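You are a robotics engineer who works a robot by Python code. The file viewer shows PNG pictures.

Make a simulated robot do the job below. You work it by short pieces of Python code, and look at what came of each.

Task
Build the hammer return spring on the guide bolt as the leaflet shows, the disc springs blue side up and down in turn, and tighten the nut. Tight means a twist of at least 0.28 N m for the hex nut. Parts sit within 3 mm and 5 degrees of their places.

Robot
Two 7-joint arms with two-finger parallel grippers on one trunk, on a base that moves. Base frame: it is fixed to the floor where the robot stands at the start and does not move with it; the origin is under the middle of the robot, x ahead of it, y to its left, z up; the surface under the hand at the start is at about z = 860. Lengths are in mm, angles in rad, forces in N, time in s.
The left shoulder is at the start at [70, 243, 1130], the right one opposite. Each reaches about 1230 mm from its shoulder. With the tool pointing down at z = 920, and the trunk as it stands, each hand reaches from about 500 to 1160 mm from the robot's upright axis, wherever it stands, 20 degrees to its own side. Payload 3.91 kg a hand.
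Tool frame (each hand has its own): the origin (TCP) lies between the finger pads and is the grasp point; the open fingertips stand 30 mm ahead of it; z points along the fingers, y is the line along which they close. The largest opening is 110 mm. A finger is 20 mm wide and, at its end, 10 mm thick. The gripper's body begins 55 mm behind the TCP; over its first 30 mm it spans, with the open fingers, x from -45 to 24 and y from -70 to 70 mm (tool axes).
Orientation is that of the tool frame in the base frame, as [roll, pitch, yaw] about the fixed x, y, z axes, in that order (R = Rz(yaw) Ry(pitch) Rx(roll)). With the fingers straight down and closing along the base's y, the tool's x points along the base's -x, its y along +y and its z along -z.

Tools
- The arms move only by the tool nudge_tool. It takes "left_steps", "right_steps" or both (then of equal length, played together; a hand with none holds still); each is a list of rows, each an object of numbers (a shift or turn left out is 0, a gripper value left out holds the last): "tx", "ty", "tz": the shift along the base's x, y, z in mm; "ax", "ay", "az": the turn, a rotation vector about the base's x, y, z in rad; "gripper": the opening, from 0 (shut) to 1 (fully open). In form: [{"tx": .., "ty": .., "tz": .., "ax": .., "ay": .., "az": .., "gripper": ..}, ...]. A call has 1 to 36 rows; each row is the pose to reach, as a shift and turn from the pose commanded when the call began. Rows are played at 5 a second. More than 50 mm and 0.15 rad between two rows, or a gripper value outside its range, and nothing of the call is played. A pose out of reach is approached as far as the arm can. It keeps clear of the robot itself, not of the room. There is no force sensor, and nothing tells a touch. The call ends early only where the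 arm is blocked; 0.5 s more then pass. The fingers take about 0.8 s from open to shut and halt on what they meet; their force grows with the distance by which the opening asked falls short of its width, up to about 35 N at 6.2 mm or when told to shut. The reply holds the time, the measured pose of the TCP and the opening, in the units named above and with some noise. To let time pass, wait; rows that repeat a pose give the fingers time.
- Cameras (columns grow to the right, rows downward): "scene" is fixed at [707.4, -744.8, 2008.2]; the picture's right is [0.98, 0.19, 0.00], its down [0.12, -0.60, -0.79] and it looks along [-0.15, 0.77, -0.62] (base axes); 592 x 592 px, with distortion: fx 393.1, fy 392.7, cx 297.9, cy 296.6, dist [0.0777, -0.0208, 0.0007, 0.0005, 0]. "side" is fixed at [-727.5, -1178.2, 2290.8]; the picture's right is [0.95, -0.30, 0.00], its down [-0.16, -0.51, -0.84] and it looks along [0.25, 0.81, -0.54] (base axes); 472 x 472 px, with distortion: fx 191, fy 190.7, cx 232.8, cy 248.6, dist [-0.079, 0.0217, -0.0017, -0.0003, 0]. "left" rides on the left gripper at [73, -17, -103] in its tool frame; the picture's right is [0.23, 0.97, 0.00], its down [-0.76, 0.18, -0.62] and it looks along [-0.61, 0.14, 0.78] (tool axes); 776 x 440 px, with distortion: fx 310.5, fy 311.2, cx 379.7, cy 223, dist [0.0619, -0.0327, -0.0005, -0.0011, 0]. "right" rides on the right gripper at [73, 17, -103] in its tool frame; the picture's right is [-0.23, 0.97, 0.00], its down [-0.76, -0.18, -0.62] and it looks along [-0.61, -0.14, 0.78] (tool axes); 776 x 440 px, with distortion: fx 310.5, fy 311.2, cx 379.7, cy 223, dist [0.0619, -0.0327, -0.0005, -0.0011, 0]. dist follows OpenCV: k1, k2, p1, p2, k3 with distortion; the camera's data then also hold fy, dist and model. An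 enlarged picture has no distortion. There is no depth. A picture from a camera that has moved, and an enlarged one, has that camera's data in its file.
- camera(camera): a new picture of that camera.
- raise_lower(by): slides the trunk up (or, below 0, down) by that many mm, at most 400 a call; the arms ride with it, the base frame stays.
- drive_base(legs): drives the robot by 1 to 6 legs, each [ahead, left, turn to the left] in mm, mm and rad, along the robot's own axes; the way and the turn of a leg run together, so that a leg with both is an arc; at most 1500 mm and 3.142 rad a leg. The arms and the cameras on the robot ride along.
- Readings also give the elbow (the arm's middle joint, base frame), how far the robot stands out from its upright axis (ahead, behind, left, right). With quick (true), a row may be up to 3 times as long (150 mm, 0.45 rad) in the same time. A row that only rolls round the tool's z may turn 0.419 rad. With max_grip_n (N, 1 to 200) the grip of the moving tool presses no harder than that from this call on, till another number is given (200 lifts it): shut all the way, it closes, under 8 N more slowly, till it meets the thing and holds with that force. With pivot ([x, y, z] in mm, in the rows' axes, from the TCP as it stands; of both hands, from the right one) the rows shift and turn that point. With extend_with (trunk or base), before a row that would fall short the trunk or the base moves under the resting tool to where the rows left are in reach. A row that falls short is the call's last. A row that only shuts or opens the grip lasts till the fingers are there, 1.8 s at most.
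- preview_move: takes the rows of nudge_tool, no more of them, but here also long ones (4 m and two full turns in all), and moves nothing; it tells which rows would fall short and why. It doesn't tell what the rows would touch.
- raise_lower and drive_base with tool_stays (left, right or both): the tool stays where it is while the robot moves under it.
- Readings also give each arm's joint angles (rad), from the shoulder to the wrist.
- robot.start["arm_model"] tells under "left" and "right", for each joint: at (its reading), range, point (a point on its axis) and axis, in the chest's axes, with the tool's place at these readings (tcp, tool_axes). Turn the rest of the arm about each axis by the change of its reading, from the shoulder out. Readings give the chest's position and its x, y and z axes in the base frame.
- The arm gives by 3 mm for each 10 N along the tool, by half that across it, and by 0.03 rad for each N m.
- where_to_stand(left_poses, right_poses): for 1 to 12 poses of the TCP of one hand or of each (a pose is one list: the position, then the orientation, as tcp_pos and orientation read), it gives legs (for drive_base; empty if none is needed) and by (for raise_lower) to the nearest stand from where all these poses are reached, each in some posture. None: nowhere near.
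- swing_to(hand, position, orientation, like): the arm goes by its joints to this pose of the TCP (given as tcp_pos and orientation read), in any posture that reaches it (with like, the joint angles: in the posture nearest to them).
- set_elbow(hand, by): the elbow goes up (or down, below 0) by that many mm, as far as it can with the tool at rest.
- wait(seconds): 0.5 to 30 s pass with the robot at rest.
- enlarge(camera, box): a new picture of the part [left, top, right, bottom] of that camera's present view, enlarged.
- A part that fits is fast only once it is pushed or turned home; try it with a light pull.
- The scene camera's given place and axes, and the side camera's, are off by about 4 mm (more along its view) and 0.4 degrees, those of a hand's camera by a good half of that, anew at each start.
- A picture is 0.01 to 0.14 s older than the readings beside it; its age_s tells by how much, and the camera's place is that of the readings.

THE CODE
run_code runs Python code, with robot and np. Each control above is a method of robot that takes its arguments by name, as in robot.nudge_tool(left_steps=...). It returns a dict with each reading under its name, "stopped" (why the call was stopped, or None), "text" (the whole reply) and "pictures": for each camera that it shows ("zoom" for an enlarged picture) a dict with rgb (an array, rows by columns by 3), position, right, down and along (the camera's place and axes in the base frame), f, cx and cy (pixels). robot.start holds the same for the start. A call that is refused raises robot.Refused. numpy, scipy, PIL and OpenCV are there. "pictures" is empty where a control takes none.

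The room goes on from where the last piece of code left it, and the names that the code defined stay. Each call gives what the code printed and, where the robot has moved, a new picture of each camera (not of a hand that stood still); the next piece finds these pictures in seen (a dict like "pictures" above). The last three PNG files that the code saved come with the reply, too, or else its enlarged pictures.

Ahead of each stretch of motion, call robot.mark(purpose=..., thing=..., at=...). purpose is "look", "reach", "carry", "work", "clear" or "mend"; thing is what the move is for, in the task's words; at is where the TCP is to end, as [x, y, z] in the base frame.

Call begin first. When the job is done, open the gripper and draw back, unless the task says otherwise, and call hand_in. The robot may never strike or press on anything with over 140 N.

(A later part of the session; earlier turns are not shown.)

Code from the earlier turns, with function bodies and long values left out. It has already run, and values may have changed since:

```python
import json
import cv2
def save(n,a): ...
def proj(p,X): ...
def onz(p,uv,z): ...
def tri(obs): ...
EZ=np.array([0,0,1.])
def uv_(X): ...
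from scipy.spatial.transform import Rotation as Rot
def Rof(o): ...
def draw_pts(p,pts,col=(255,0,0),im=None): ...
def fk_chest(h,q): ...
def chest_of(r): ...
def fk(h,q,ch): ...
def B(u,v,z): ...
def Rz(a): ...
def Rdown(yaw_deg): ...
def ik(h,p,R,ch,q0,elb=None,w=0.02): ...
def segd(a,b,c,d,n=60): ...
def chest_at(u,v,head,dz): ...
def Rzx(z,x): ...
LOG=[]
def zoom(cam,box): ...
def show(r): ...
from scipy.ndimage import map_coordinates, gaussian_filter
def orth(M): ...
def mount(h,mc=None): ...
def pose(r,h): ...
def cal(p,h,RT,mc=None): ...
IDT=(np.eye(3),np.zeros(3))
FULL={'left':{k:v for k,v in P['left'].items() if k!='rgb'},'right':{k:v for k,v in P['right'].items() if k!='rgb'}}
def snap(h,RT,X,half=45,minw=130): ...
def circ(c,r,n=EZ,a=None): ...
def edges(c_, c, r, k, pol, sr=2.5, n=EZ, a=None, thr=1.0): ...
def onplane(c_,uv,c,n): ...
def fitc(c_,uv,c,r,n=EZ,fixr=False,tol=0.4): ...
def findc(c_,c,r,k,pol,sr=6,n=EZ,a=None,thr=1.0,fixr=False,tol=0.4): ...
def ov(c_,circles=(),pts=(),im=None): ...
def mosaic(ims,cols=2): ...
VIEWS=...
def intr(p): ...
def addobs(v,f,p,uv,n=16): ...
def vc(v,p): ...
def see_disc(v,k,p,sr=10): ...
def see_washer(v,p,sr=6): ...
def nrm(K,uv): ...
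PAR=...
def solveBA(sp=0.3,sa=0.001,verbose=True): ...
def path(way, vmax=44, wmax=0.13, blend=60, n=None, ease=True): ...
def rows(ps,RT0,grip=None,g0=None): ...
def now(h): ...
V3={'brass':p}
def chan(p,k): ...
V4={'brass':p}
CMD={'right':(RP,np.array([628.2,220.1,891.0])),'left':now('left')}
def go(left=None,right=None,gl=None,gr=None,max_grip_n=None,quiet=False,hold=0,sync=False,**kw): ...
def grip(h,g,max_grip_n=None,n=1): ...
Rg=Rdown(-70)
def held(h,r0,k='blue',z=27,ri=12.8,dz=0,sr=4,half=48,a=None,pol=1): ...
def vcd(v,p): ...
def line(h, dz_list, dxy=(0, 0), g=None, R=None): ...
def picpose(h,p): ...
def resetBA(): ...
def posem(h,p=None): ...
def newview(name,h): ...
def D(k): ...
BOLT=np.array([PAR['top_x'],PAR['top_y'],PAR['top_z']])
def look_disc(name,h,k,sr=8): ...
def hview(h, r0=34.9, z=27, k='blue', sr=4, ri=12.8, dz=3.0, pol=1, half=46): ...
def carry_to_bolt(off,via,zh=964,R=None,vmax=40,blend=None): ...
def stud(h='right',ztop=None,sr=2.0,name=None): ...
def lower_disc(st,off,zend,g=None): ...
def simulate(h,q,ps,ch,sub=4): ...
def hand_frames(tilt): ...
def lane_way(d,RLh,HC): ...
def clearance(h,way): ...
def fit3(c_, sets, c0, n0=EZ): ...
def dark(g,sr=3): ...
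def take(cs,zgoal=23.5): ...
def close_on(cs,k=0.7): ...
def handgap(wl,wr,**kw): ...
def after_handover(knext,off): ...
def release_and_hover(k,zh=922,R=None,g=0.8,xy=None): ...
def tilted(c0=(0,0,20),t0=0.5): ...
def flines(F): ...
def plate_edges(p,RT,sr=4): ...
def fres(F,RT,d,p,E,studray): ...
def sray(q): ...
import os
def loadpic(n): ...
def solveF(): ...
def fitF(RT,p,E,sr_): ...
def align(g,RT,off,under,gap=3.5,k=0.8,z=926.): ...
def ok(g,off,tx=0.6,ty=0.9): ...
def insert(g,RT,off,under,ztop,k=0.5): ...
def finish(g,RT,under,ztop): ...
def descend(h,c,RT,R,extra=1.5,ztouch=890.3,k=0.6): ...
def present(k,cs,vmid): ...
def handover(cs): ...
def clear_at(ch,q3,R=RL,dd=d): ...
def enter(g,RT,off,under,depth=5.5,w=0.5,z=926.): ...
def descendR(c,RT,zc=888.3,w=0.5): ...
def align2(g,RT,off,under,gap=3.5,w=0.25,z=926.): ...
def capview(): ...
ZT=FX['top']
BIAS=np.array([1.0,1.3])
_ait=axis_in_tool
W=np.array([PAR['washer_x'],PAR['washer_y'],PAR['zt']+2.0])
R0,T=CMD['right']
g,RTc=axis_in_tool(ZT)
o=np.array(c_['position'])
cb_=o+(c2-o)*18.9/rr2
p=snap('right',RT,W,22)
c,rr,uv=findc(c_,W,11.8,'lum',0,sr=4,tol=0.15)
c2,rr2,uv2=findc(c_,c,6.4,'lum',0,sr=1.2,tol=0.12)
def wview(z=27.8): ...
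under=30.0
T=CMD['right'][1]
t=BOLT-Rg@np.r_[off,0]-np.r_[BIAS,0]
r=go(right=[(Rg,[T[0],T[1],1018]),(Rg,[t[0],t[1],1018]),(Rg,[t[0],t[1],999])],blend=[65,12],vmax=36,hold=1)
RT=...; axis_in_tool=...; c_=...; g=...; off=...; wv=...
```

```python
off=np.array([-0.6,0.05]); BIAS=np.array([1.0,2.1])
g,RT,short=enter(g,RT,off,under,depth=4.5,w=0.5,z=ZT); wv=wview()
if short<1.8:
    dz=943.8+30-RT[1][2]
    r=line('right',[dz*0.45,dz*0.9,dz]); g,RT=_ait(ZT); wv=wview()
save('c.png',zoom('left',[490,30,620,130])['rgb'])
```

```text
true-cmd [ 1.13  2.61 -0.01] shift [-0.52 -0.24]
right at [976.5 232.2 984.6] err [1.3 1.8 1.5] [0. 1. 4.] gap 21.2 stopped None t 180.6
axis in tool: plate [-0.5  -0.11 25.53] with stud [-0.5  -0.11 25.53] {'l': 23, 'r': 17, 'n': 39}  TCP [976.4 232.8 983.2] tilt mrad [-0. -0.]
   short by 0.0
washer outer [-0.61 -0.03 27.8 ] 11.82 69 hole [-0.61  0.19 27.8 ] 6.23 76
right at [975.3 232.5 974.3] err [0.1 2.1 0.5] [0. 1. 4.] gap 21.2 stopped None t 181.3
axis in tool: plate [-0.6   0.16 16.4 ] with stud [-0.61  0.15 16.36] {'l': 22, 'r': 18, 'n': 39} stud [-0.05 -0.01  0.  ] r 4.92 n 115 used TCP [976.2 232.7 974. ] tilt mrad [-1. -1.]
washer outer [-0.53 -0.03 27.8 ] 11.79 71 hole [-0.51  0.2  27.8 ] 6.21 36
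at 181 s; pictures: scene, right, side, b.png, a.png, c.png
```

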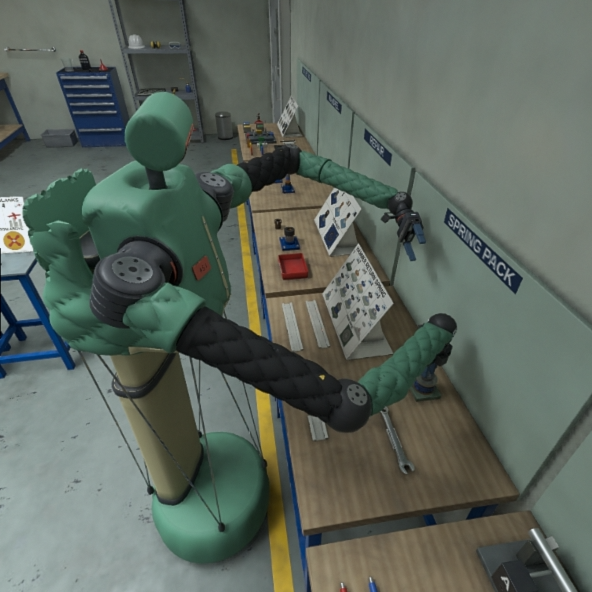

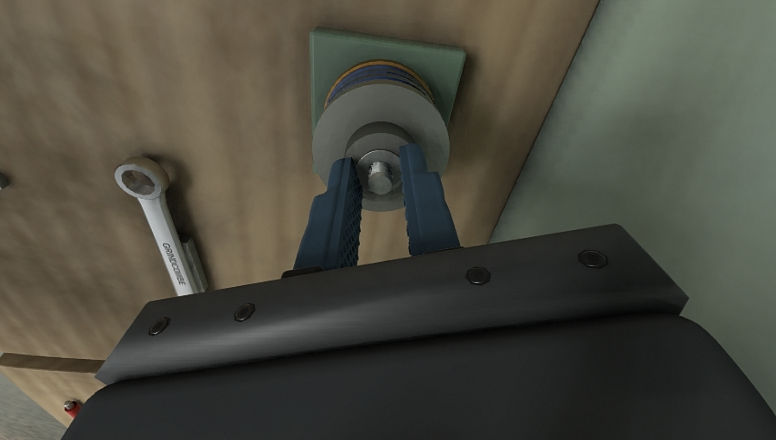

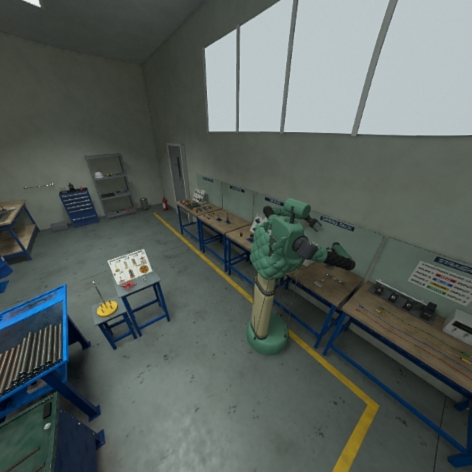

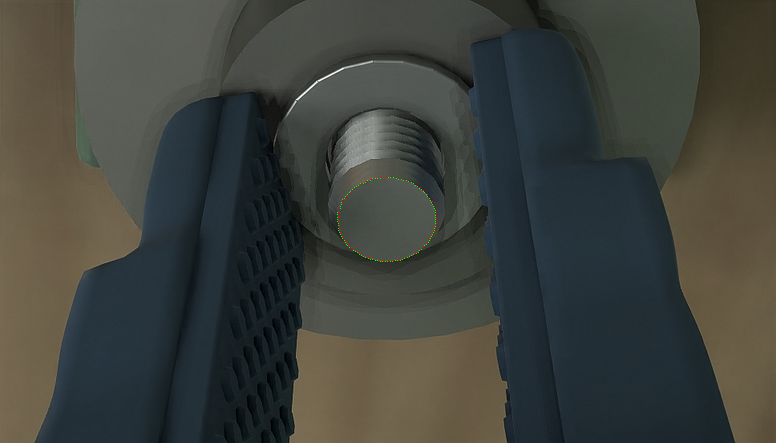

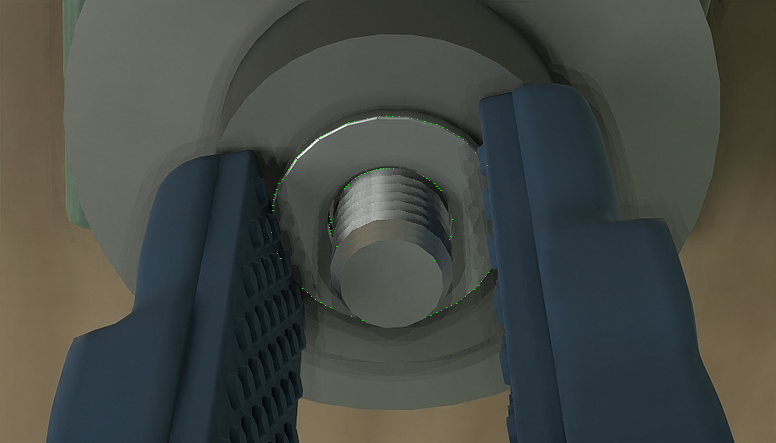

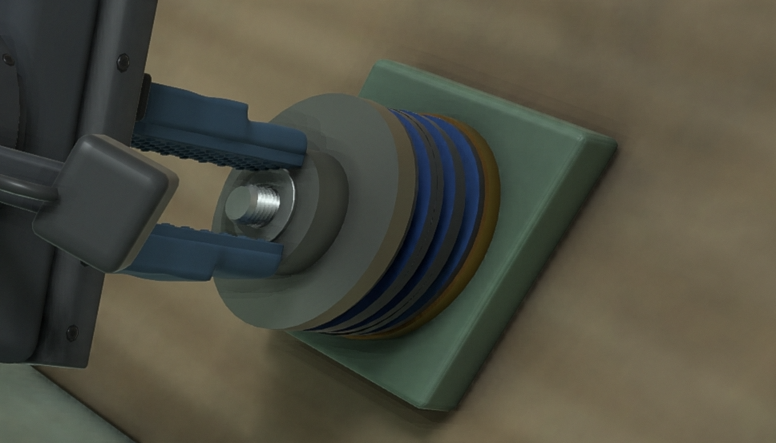

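```python
X=onz(vcd('R3',V3['nut']),[[291,158],[389,157],[467,232],[448,305],[355,306],[276,236]],870.0); nc=X.mean(0); dv_=X-nc
ang=np.degrees(np.arctan2(dv_[:,1],dv_[:,0])); print(nc,np.linalg.norm(dv_,axis=1).round(2),(ang%60).round(1))
X=onz(vcd('R4',V4['nut']),[[260,150],[391,150],[502,237],[488,320],[367,320],[255,238]],870.0); nc2=X.mean(0); dv_=X-nc2
ang2=np.degrees(np.arctan2(dv_[:,1],dv_[:,0])); print(nc2,np.linalg.norm(dv_,axis=1).round(2),(ang2%60).round(1))
def boxpts(h,hw=14,hh=14,z0=-1,z1=-27):
    A,o=mount(h,np.zeros(6)); return np.array([o+A[0]*a+A[1]*b+A[2]*c for a in(-hw,hw) for b in(-hh,hh) for c in(z0,z1)])
def drawbox(c_,X,im):
    U=proj(c_,X)
    for i in range(8):
        for j in range(i):
            if bin(i^j).count('1')==1: cv2.line(im,tuple(int(round(v)) for v in U[i]),tuple(int(round(v)) for v in U[j]),(255,0,0),1)
    return im
RTl=posem('left'); RTr=RT; bp=boxpts('right'); print('radial',np.hypot(bp[:,0],bp[:,1]).round(1))
pl=zoom('left',[420,30,560,130]); c_=cal(pl,'left',RTl); i1=drawbox(c_,RTr[1]+bp@RTr[0].T,np.ascontiguousarray(pl['rgb']).copy())
# the left hand as the right camera saw it at the last hand-over
names=sorted(f[:-5] for f in os.listdir('pics') if f.endswith('_right.json'))
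rh=[r for r in LOG if abs(r['time']-150.6)<0.05][0]; RTa=pose(rh,'right'); RTb=pose(rh,'left'); cp=cal(FULL['right'],'right',RTa)['position']
n=[n for n in names if np.linalg.norm(np.array(json.load(open('pics/'+n+'.json'))['position'])-cp)<5][-1]; pp=loadpic(n); c_=cal(pp,'right',RTa)
c_=dict(c_,f=c_['f']*4,fy=c_['fy']*4,cx=(c_['cx']-230+0.5)*4-0.5,cy=(c_['cy']-30+0.5)*4-0.5)
i2=drawbox(c_,RTb[1]+boxpts('left')@RTb[0].T,cv2.resize(np.ascontiguousarray(pp['rgb'][30:140,230:424]),None,fx=4,fy=4,interpolation=cv2.INTER_CUBIC))
save('a.png',mosaic([i1,i2],1))
```

```text
[570.55736338 109.08950521 870.        ] [10.81 10.83 10.79 10.8  10.8  10.84] [51.8 52.3 52.6 52.1 52.2 53. ]
[570.55430164 109.10985265 870.        ] [10.8  10.73 10.83 10.79 10.75 10.77] [53.4 51.8 52.8 53.  52.  52.4]
radial [ 87.6 103.7  66.2  82.1  87.6 103.7  66.1  82.1]
at 181 s; pictures: a.png
```

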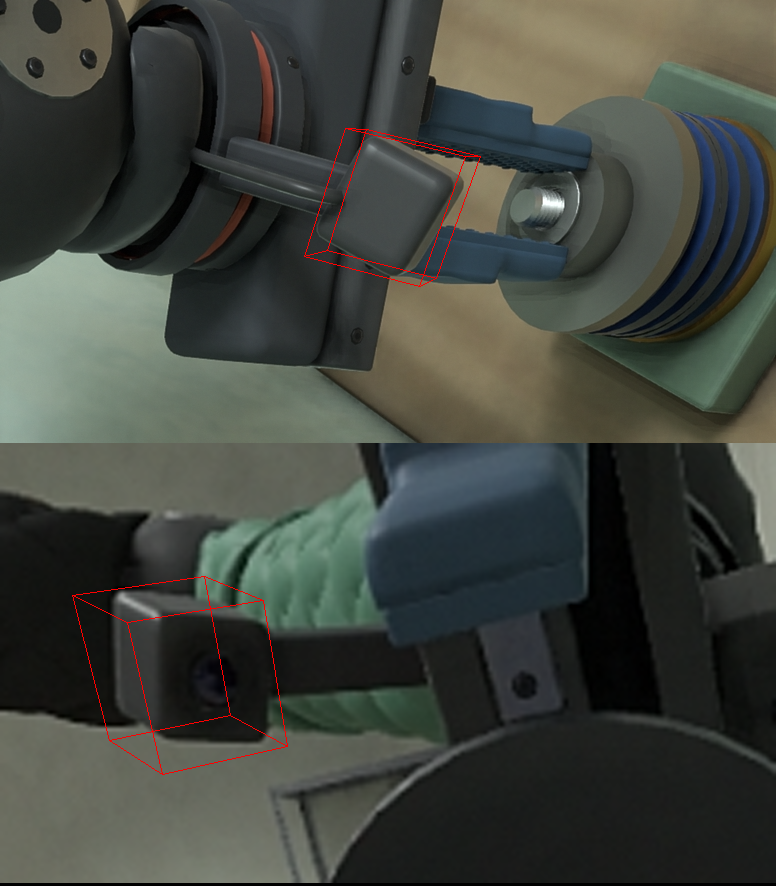

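```python
nl=sorted(f[:-5] for f in os.listdir('pics') if f.endswith('_left.json')); cp=cal(FULL['left'],'left',RTb)['position']
n=[n for n in nl if np.linalg.norm(np.array(json.load(open('pics/'+n+'.json'))['position'])-cp)<5][-1]; pa=cal(loadpic(n),'left',RTb); pb_=cal(robot.camera(camera='left')['pictures']['left'],'left',RTl)
X,e=tri([(pa,[108.5,212.5]),(pb_,[222.5,108])]); print('sign corner',X.round(1),uv_(X),e)
NUT=np.array([570.55,109.1,870.0]); RN=Rdown(-87.6); BIAS=np.array([0.9,2.0])
R0,T=CMD['right']
robot.mark(purpose='clear',thing='washer',at=[float(T[0]),float(T[1]),1005])
grip('right',0.36)
robot.mark(purpose='reach',thing='hex nut',at=[float(NUT[0]),float(NUT[1]),892])
t=NUT[:2]-BIAS
r=go(right=[(R0,[T[0],T[1],1015]),(RN,[t[0],t[1],985]),(RN,[t[0],t[1],922])],blend=[18,45],vmax=44,hold=1)
RT=newview('R19','right'); p=snap('right',RT,NUT,22); c_=cal(p,'right',RT); V19={'nut':p}
def hexpts(c,a0,r=10.85): a=np.radians(a0+60*np.arange(6)); return np.array(c)+r*np.c_[np.cos(a),np.sin(a),np.zeros(6)]
im=ov(c_,[(NUT,6.4)]); 
for u in proj(c_,hexpts(NUT,52.4)): cv2.circle(im,(int(round(u[0])),int(round(u[1]))),2,(255,0,0),-1)
save('a.png',im); save('c.png',zoom('left',[490,30,620,130])['rgb']); print('in tool',(RT[0].T@(NUT-RT[1])).round(2))
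```

```text
sign corner [1118.2  188.  1347. ] [1115. -206.] [np.float64(0.2), np.float64(0.2)]
right grip at [975.6 232.3 974.6] err [0.4 1.9 0.8] [-3. -7.  4.] gap 39.2 stopped None t 182.3
right rows 14 at [569.5 108.4 922.9] err [-0.1  1.3  0.9] [ 0. -1.  1.] gap 39.2 stopped None
   q [0.838, 0.531, -1.646, 2.128, -2.353, 1.539, -0.328] elbow [564.4, -395.7, 1156.5] chest z 1485.2 t 185.5
in tool [ 0.06  1.3  53.62]
at 186 s; pictures: scene, right, side, a.png, c.png
```

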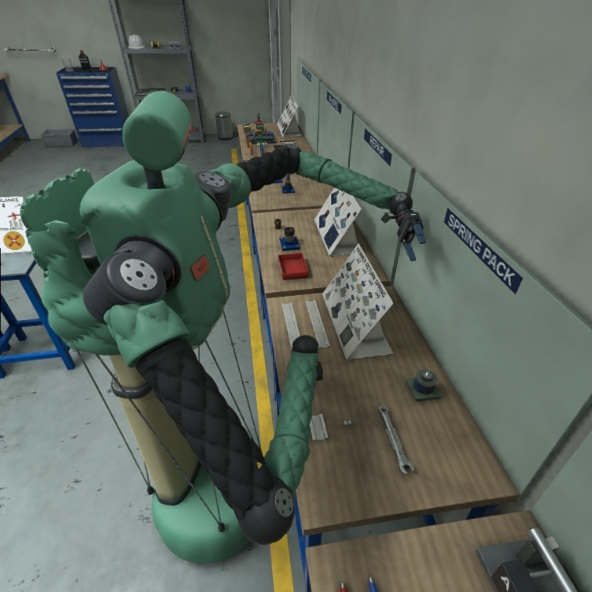

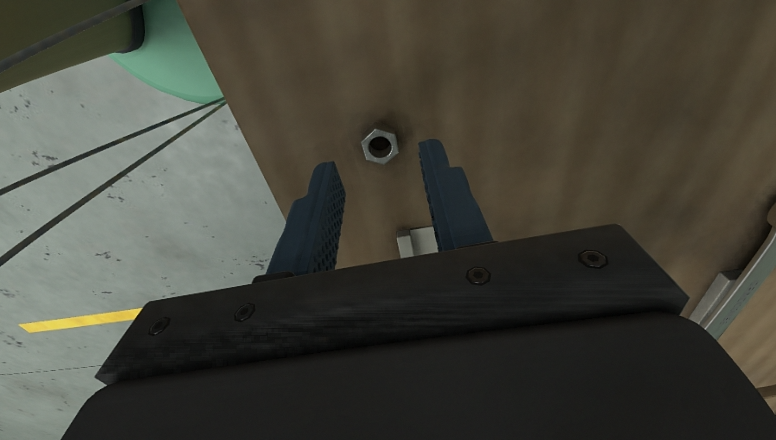

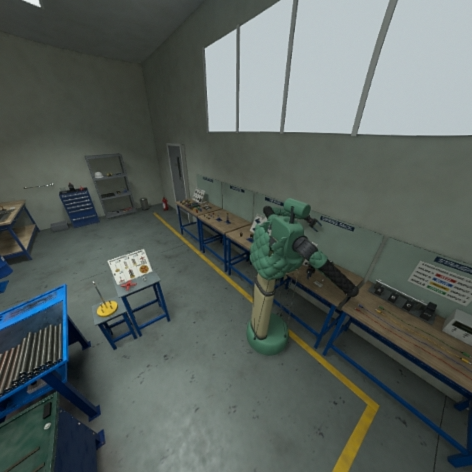

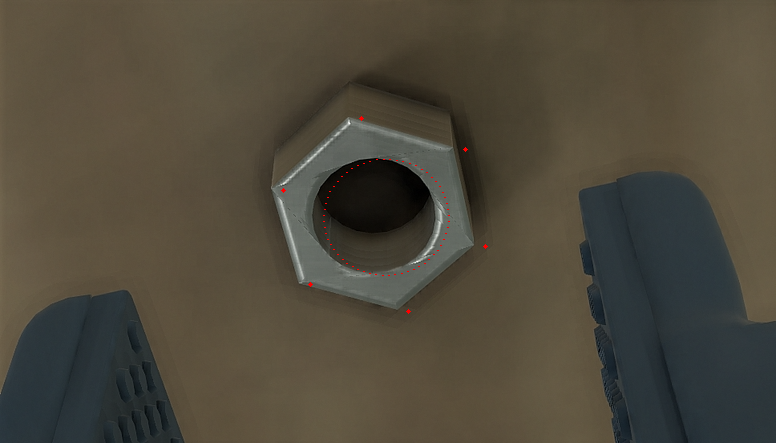

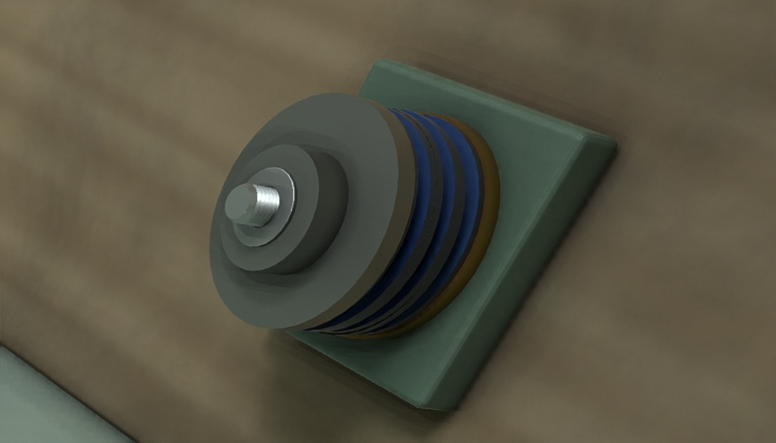

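```python
X=onz(c_,[[351,118],[454,148],[474,245],[398,309],[300,283],[272,188]],870.0); nc=X.mean(0); dv_=X-nc
print(nc.round(2),np.linalg.norm(dv_,axis=1).round(2),(np.degrees(np.arctan2(dv_[:,1],dv_[:,0]))%60).round(1),(RT[0].T@(nc-RT[1])).round(2))
r=descendR(nc,RT,zc=891.2,w=0.6)
def nview(z):
    p=snap('right',IDT,[0,0,z],22); c_=cal(p,'right',IDT)
    c,rr,uv=findc(c_,[0,0,z],6.5,'lum',0,sr=2.0,tol=0.12); print('nut hole',c.round(2),round(rr,2),len(uv))
    im=ov(c_,[],[uv])
    for u in proj(c_,hexpts(c,0)): cv2.circle(im,(int(round(u[0])),int(round(u[1]))),2,(255,0,0),-1)
    save('a.png',im); return c,rr,uv,p,c_
zt=posem('right')[1][2]-870; print(zt); nv=nview(zt)
if len(nv[2])>45 and abs(nv[0][0])<2.2 and abs(nv[0][1])<4:
    r=grip('right',0.0); zt=posem('right')[1][2]-870; print(zt); nv=nview(zt)
```

```text
[569.46 109.06 870.  ] [10.74 10.8  10.75 10.78 10.82 10.89] [51.9 52.3 52.3 52.5 52.5 52.2] [ 0.44  0.27 53.62]
right at [568.8 107.8 892.4] err [-0.5  0.4  1.2] [ 0. -1.  1.] gap 39.2 stopped None t 187.4
21.787810983345253
nut hole [1.000e-02 3.400e-01 2.179e+01] 6.28 93
right grip at [569.6 108.3 889.5] err [ 0.3  0.9 -1.7] [-0.  1.  1.] gap 18.3 stopped None t 188.2
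20.20943573027398
nut hole [ 0.    0.16 20.21] 6.23 104
at 188 s; pictures: scene, right, side, a.png
```

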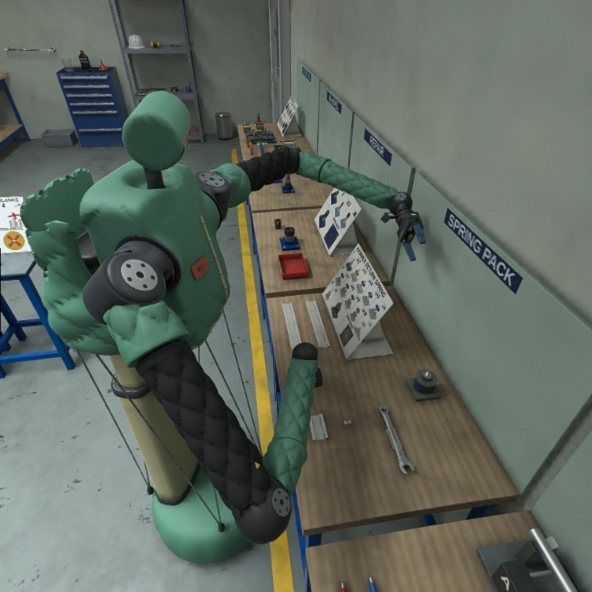

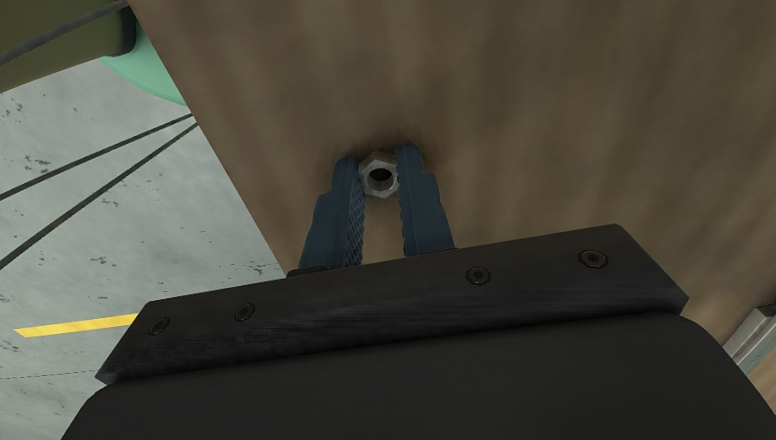

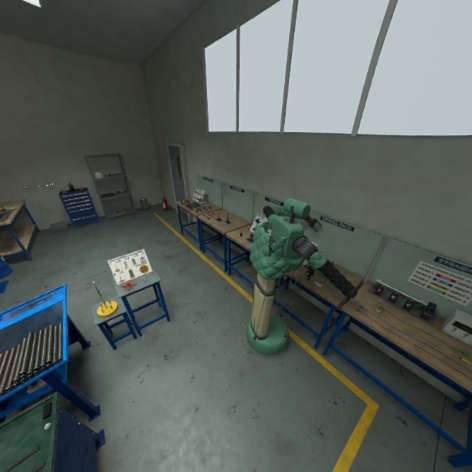

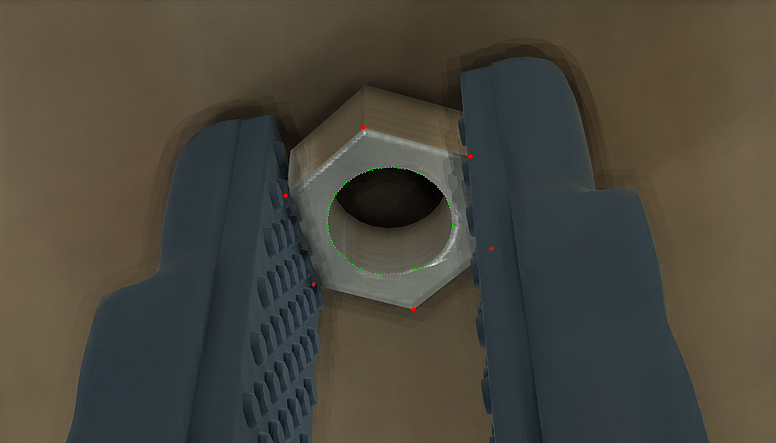

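```python
c19=cal(V19['nut'],'right',VIEWS['R19'][1]); c,r19,uv=findc(c19,nc,6.3,'lum',0,sr=1.0,tol=0.1); print('hole radius from above',r19,len(uv))
o=np.array(nv[4]['position']); cs=o+(nv[0]-o)*r19/nv[1]; print('nut top by size',cs.round(2))
robot.mark(purpose='carry',thing='hex nut',at=[float(BOLT[0]),float(BOLT[1]),988])
zn=0.5*(cs[2]+20.6); cn=o+(nv[0]-o)*(zn-o[2])/(nv[0][2]-o[2]); off=cn[:2]; under=zn+10.3; print(cn,under)
T=CMD['right'][1]; t=BOLT-Rg@np.r_[off,0]-np.r_[BIAS,0]
r=go(right=[(RN,[T[0],T[1],960]),(Rg,[t[0]-70,t[1]-20,1020]),(Rg,[t[0],t[1],1020]),(Rg,[t[0],t[1],999])],blend=[45,45,12],vmax=42,hold=1)
nv=nview(zn); g,RT=axis_in_tool(ZT); print('true-cmd',(RT[1]-CMD['right'][1]).round(2))
```

```text
hole radius from above 6.283369954514308 100
nut top by size [-6.700e-01  1.000e-02  2.137e+01]
[-0.4480208   0.05872852 20.98530098] 31.28530097554419
right rows 14 at [976.  232.4 998.3] err [ 0.6  1.8 -0.7] [ 4. -6. -3.] gap 18.3 stopped None
   q [1.15, 0.141, -1.475, 1.218, -1.986, 1.445, -1.183] elbow [705.2, -191.5, 1269.8] chest z 1485.9 t 191.5
nut hole [-0.5   0.08 20.99] 6.33 58
axis in tool: plate [ 0.38 -0.99 40.85] with stud [ 0.38 -0.99 40.85] {'l': 22, 'r': 21, 'n': 39}  TCP [977.4 232.5 998.5] tilt mrad [6. 3.]
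true-cmd [ 1.97  1.9  -0.53]
at 191 s; pictures: scene, right, side, a.png
```

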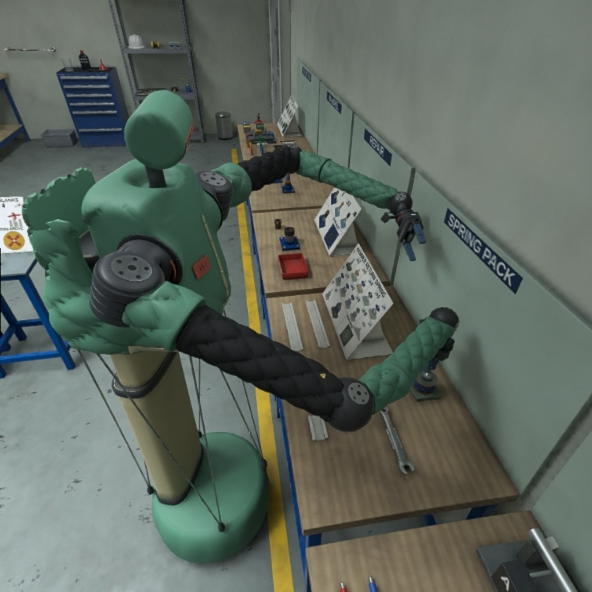

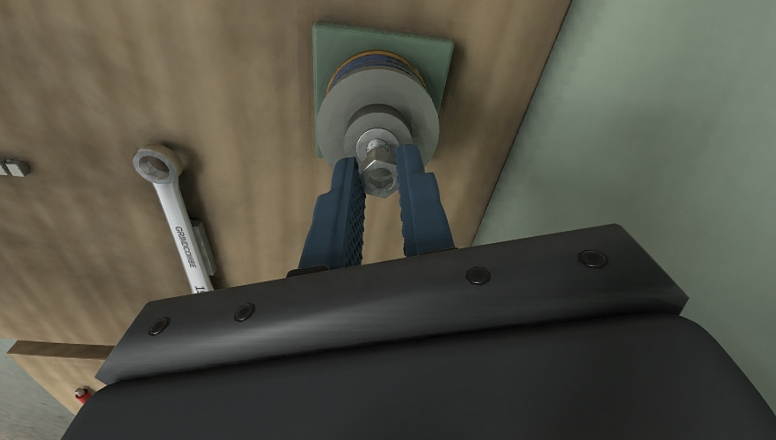

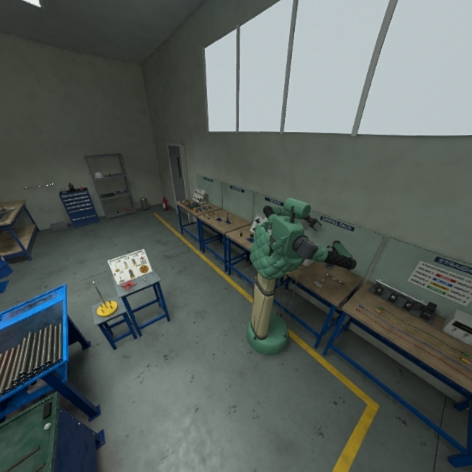

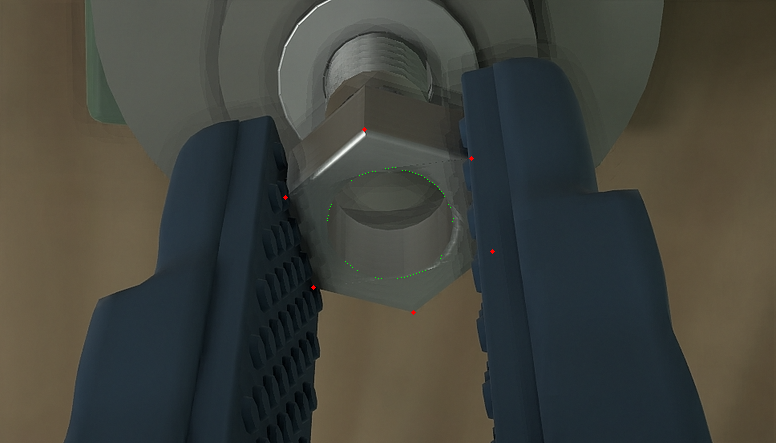

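```python
off=np.array([-0.47,0.06]); BIAS=np.array([1.1,2.0])
g,RT=align2(g,RT,off,under,gap=2.2,w=0.3,z=ZT)
nv=nview(zn); save('b.png',ov(nv[4],[(g,4.88)]))
if ok(g,off,0.9,0.9):
    g,RT,short=enter(g,RT,off,under,depth=3.5,w=0.45,z=ZT); print('true-cmd',(RT[1]-CMD['right'][1]).round(2)); nv=nview(zn); save('a.png',ov(nv[4],[(g,4.88)]))
save('c.png',zoom('left',[490,45,590,105])['rgb'])
```

```text
right at [977.  232.6 990.6] err [ 2.3  2.1 -1. ] [-1. -5.  6.] gap 18.3 stopped None t 192.6
axis in tool: plate [-1.26 -0.37 32.21] with stud [-1.26 -0.37 32.21] {'l': 27, 'r': 14, 'n': 39}  TCP [976.  233.5 989.8] tilt mrad [ 5. -1.]
   left over [-0.79 -0.43] gap 0.9 true-cmd [ 1.28  3.01 -1.81]
nut hole [-0.44  0.07 20.99] 6.3 86
   true-cmd [ 1.28  3.01 -1.81] shift [ 0.28 -0.32]
right at [976.1 234.1 986.8] err [ 1.1  3.9 -0.4] [-3. -3.  6.] gap 18.3 stopped None t 193.7
axis in tool: plate [-0.51 -0.82 28.69] with stud [-0.51 -0.82 28.69] {'l': 22, 'r': 18, 'n': 39}  TCP [976.8 233.3 986.3] tilt mrad [ 4. -1.]
   short by 0.9
true-cmd [ 1.86  3.06 -0.9 ]
nut hole [-0.45  0.07 20.99] 6.3 90
at 194 s; pictures: scene, right, side, b.png, a.png, c.png
```

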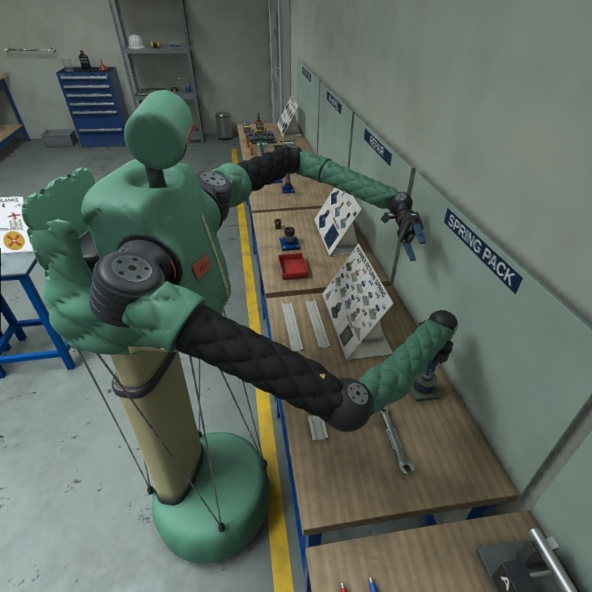

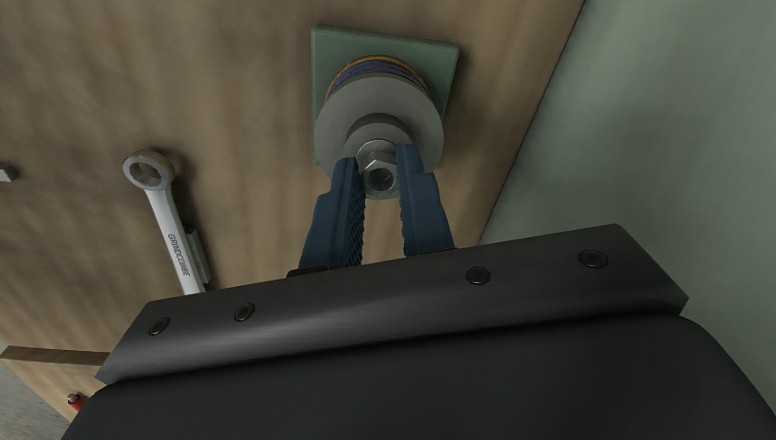

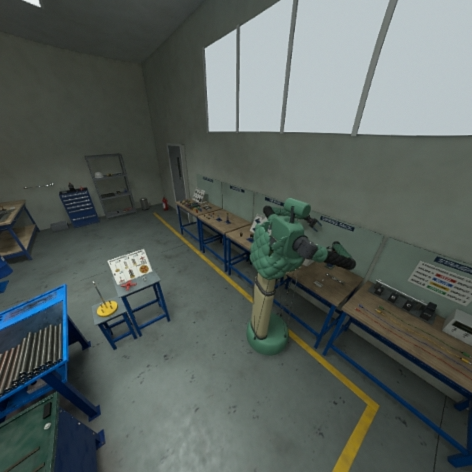

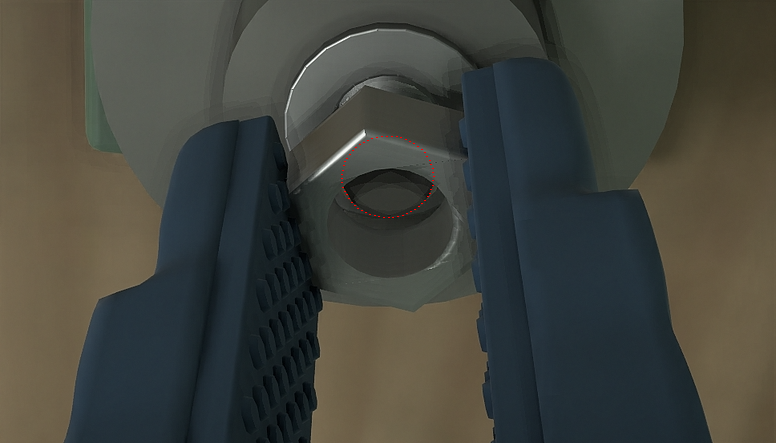

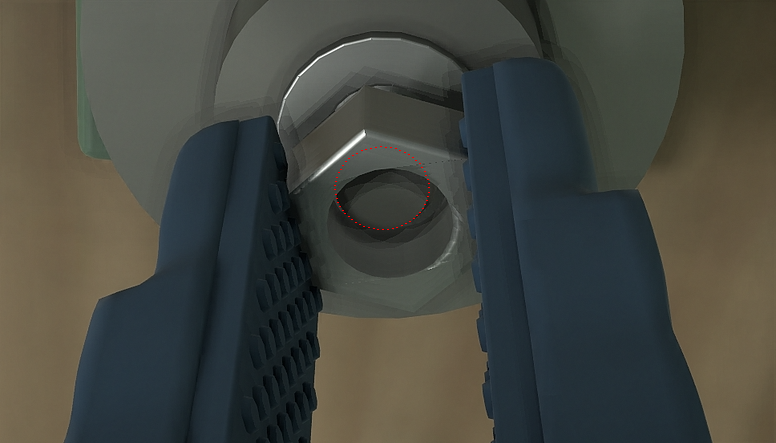

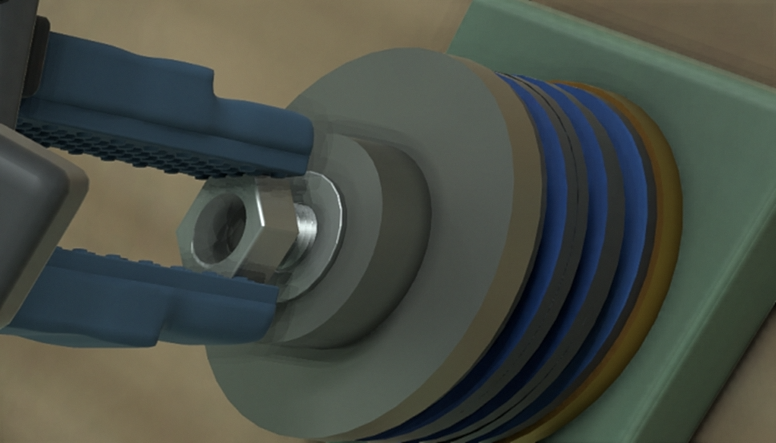

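```python
YAW=-70.0
def roll_rows(dyaw,dz=0.0,wmax=0.41,g=None,first=None):
    a=np.radians(dyaw); n=int(np.ceil(abs(a)/wmax+1.0))
    sp_=np.ones(n); sp_[0]=sp_[-1]=0.5; s=np.cumsum(sp_)/sp_.sum()
    f=np.zeros(3) if first is None else np.array(first,float)
    st=[dict(tx=float(f[0]),ty=float(f[1]),tz=float(f[2]+dz*si),az=float(a*si)) for si in s]
    if first is not None: st=[dict(tx=float(f[0]),ty=float(f[1]),tz=float(f[2]))]+st
    if g is not None:
        for x in st: x['gripper']=float(g)
    return st
def play(st,label=''):
    global YAW
    r=robot.nudge_tool(right_steps=st); LOG.append(r); l=st[-1]
    YAW+=np.degrees(l.get('az',0)); CMD['right']=(Rdown(YAW),CMD['right'][1]+[l.get('tx',0),l.get('ty',0),l.get('tz',0)])
    R,T=now('right'); print(label,'yaw',round(YAW,1),'at',T,'err',(T-CMD['right'][1]).round(1),(1000*Rot.from_matrix(R@CMD['right'][0].T).as_rotvec()).round(0),'gap',r['right_finger_gap'],'q7',r['right_joint angles'][6],'elbow z',r['right_elbow'][2],'stopped',r['stopped'],'t',r['time']); return r
print(np.abs(CMD['right'][0]-Rdown(-70)).max())
robot.mark(purpose='work',thing='hex nut',at=[float(BOLT[0]),float(BOLT[1]),985])
try:
    r=play(roll_rows(-218,dz=-1.1,first=[-0.4,-0.5,-1.3]),'start'); MODE='dz'
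except robot.Refused as e:
    print('refused',e); r=play(roll_rows(-218,dz=0,first=[-0.4,-0.5,-2.0]),'start'); MODE='pure'
nv=nview(zn); print(posem('right')[1]); save('c.png',zoom('left',[490,45,590,105])['rgb'])
```

```text
0.0
start yaw -288.0 at [976.9 232.8 982.8] err [ 2.3  3.1 -2. ] [-1.  5. -1.] gap 18.3 q7 2.423 elbow z 1149.0 stopped None t 196.5
nut hole [ 0.09  0.1  20.99] 6.32 66
[975.99383746 232.13431043 982.9825383 ]
at 196 s; pictures: scene, right, side, a.png, c.png
```

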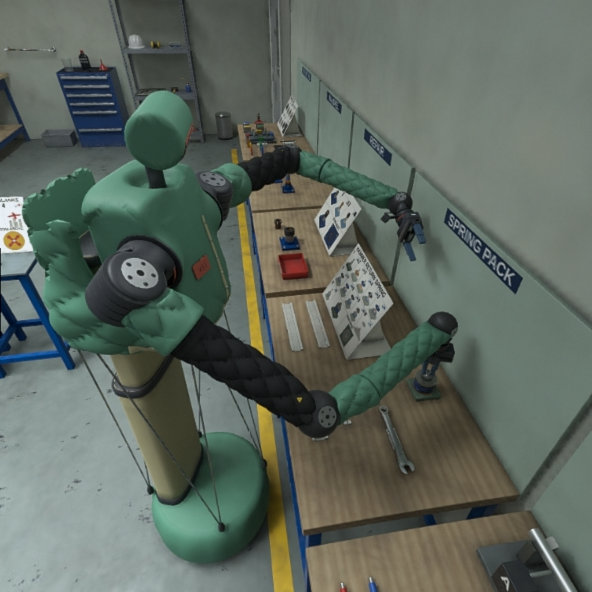

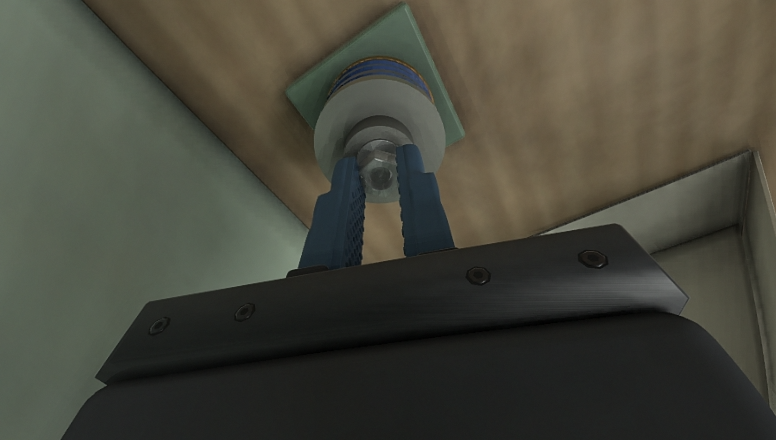

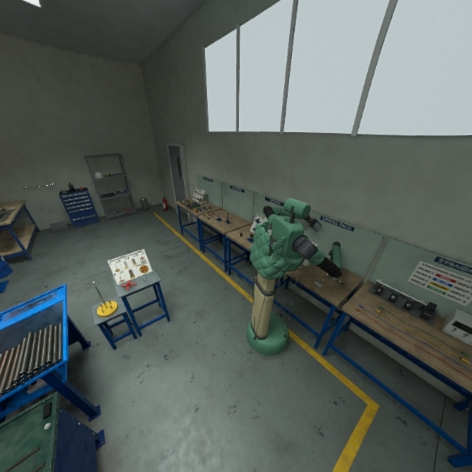

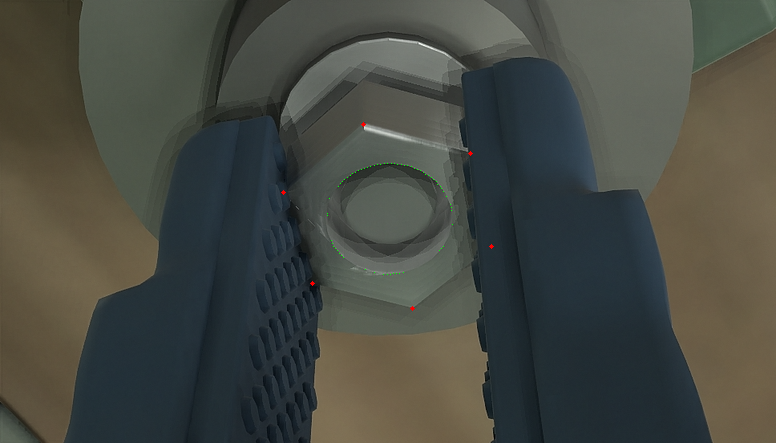

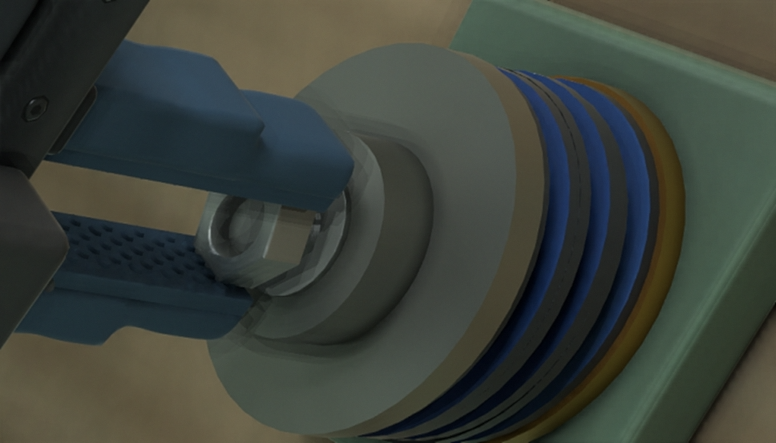

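```python
def nut_depth(zn,d0=4.0,show=True):
    p=snap('right',IDT,[0,0,zn],22); c_=cal(p,'right',IDT); o=np.array(c_['position'])
    c,rr,uv=findc(c_,[0,0,zn],6.3,'lum',0,sr=1.6,tol=0.1,thr=0.4)
    best=None; g=chan(c_,'lum'); gy,gx=np.gradient(g)
    for dd in np.arange(-4,9,0.05):
        U=proj(c_,circ(c+[0,0,dd],4.9)); Uo=proj(c_,circ(c+[0,0,dd],5.0)); n=Uo-U; n/=np.linalg.norm(n,axis=1,keepdims=True)
        vis=np.linalg.norm(onplane(c_,U,c,EZ)-c,axis=1)<6.0 if dd>0 else np.ones(len(U),bool)
        s=np.minimum(np.abs(map_coordinates(gx,[U[:,1],U[:,0]],order=1)*n[:,0]+map_coordinates(gy,[U[:,1],U[:,0]],order=1)*n[:,1]),2.5)[vis]
        if vis.sum()>40 and (best is None or s.mean()>best[0]): best=(s.mean(),dd)
    print('nut hole',c.round(2),round(rr,2),len(uv),'stud top below nut top by',round(best[1],2),'score',round(best[0],2))
    im=ov(c_,[(c+[0,0,best[1]],4.9)],[uv])
    if show: save('a.png',im)
    return best[1],c,im
d0,c,im0=nut_depth(zn)
r=grip('right',0.32)
d1,c,im1=nut_depth(zn); save('a.png',mosaic([im0,im1],1)); save('c.png',zoom('left',[490,45,590,105])['rgb'])
```

```text
nut hole [ 0.09  0.09 20.99] 6.32 65 stud top below nut top by 4.05 score 2.28
right grip at [975.6 231.6 983.9] err [ 1.   1.9 -0.9] [-1.  3. -4.] gap 34.8 stopped None t 197.0
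nut hole [ 0.12 -0.88 20.99] 6.3 65 stud top below nut top by 4.05 score 2.15
at 197 s; pictures: scene, right, side, a.png, c.png
```

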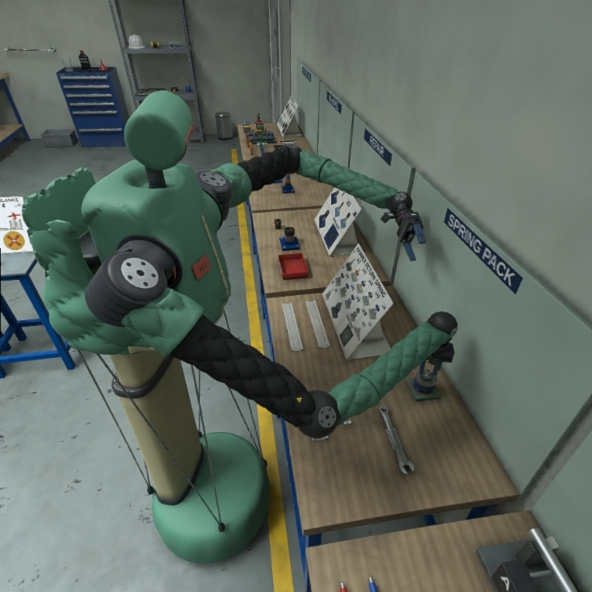

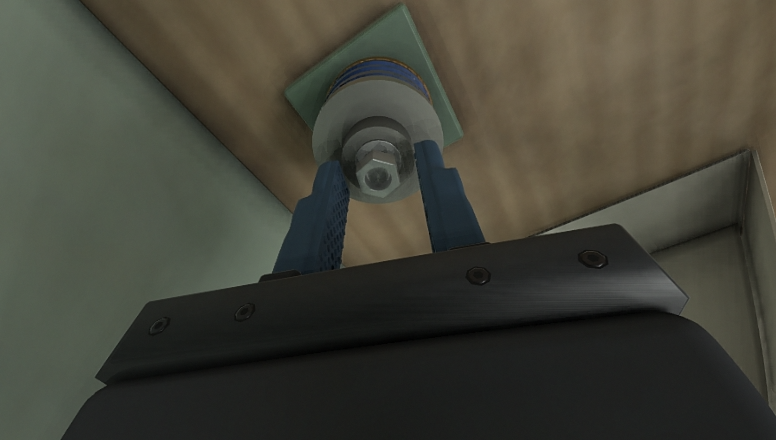

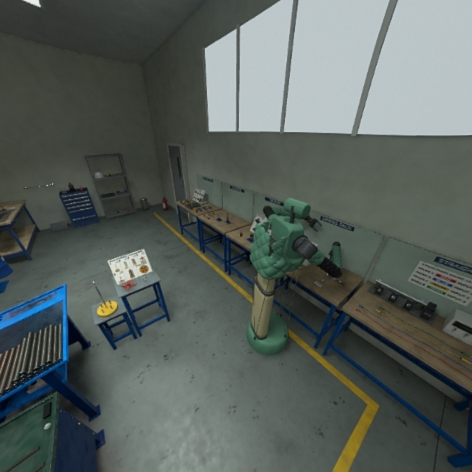

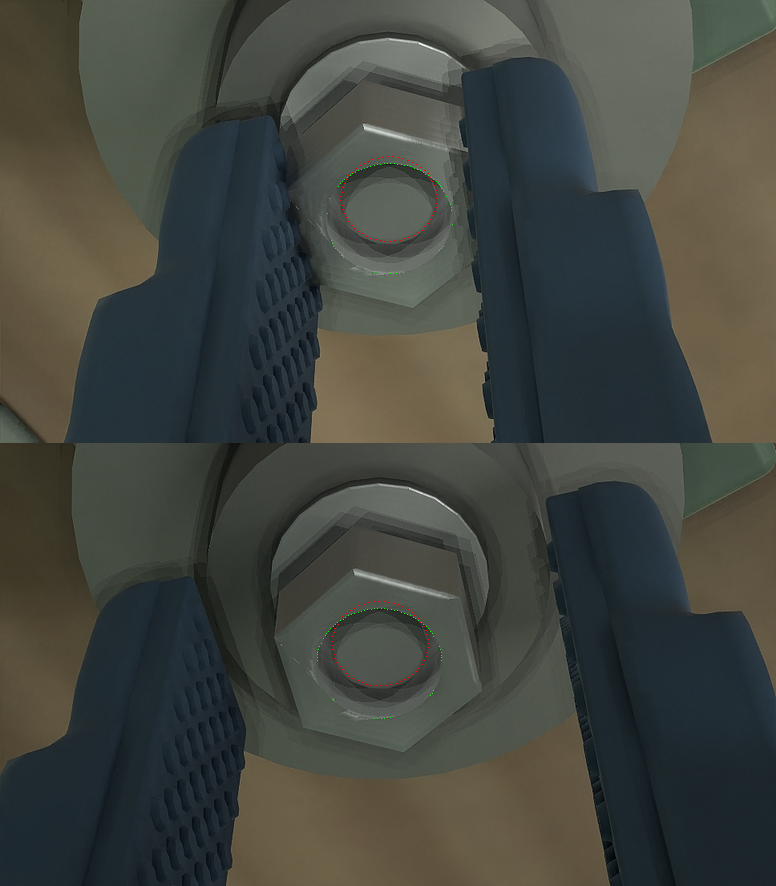

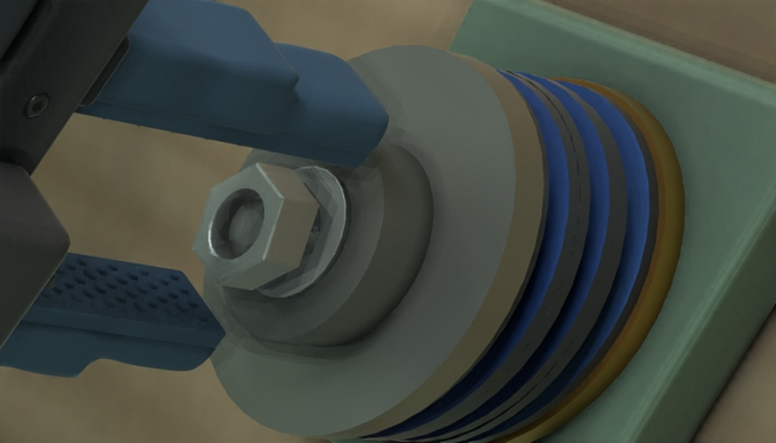

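```python
import inspect
print(YAW, CMD['right'])
print(nut_depth(21)[:2])
```

```text
-288.0 (array([[ 0.0348995 , -0.99939083,  0.        ],
       [-0.99939083, -0.0348995 ,  0.        ],
       [ 0.        ,  0.        , -1.        ]]), array([974.58256502, 229.69277741, 984.8106298 ]))
nut hole [ 0.11 -0.88 21.  ] 6.3 64 stud top below nut top by 4.05 score 2.18
(np.float64(4.049999999999972), array([ 0.11398716, -0.8801653 , 21.        ]))
at 197 s; pictures: a.png
```

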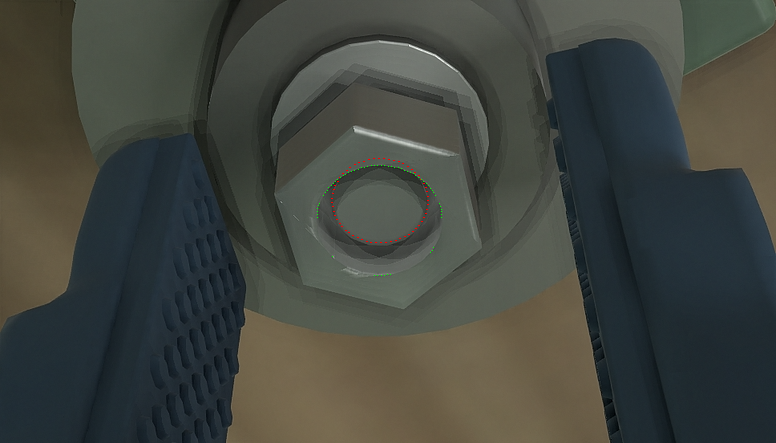

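```python
robot.mark(purpose='work',thing='hex nut',at=[976.7,232.3,983.9])
r=play(roll_rows(300,dz=0.0),'back')
d,c,im=nut_depth(22)
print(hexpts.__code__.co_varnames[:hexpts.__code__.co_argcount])
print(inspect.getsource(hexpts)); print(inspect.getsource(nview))
```

```text
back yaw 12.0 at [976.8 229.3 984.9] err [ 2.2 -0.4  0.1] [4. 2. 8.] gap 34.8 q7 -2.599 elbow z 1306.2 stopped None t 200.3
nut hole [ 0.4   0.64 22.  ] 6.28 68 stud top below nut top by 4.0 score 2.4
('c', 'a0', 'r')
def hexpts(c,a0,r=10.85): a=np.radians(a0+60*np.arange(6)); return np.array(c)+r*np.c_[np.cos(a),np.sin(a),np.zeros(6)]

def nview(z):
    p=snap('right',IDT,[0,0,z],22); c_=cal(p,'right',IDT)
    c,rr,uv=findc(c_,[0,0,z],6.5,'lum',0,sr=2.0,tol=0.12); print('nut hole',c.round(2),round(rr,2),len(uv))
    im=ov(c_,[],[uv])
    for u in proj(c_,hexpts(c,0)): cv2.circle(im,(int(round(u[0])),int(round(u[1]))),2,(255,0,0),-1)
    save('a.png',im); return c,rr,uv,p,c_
at 200 s; pictures: scene, right, side, a.png
```

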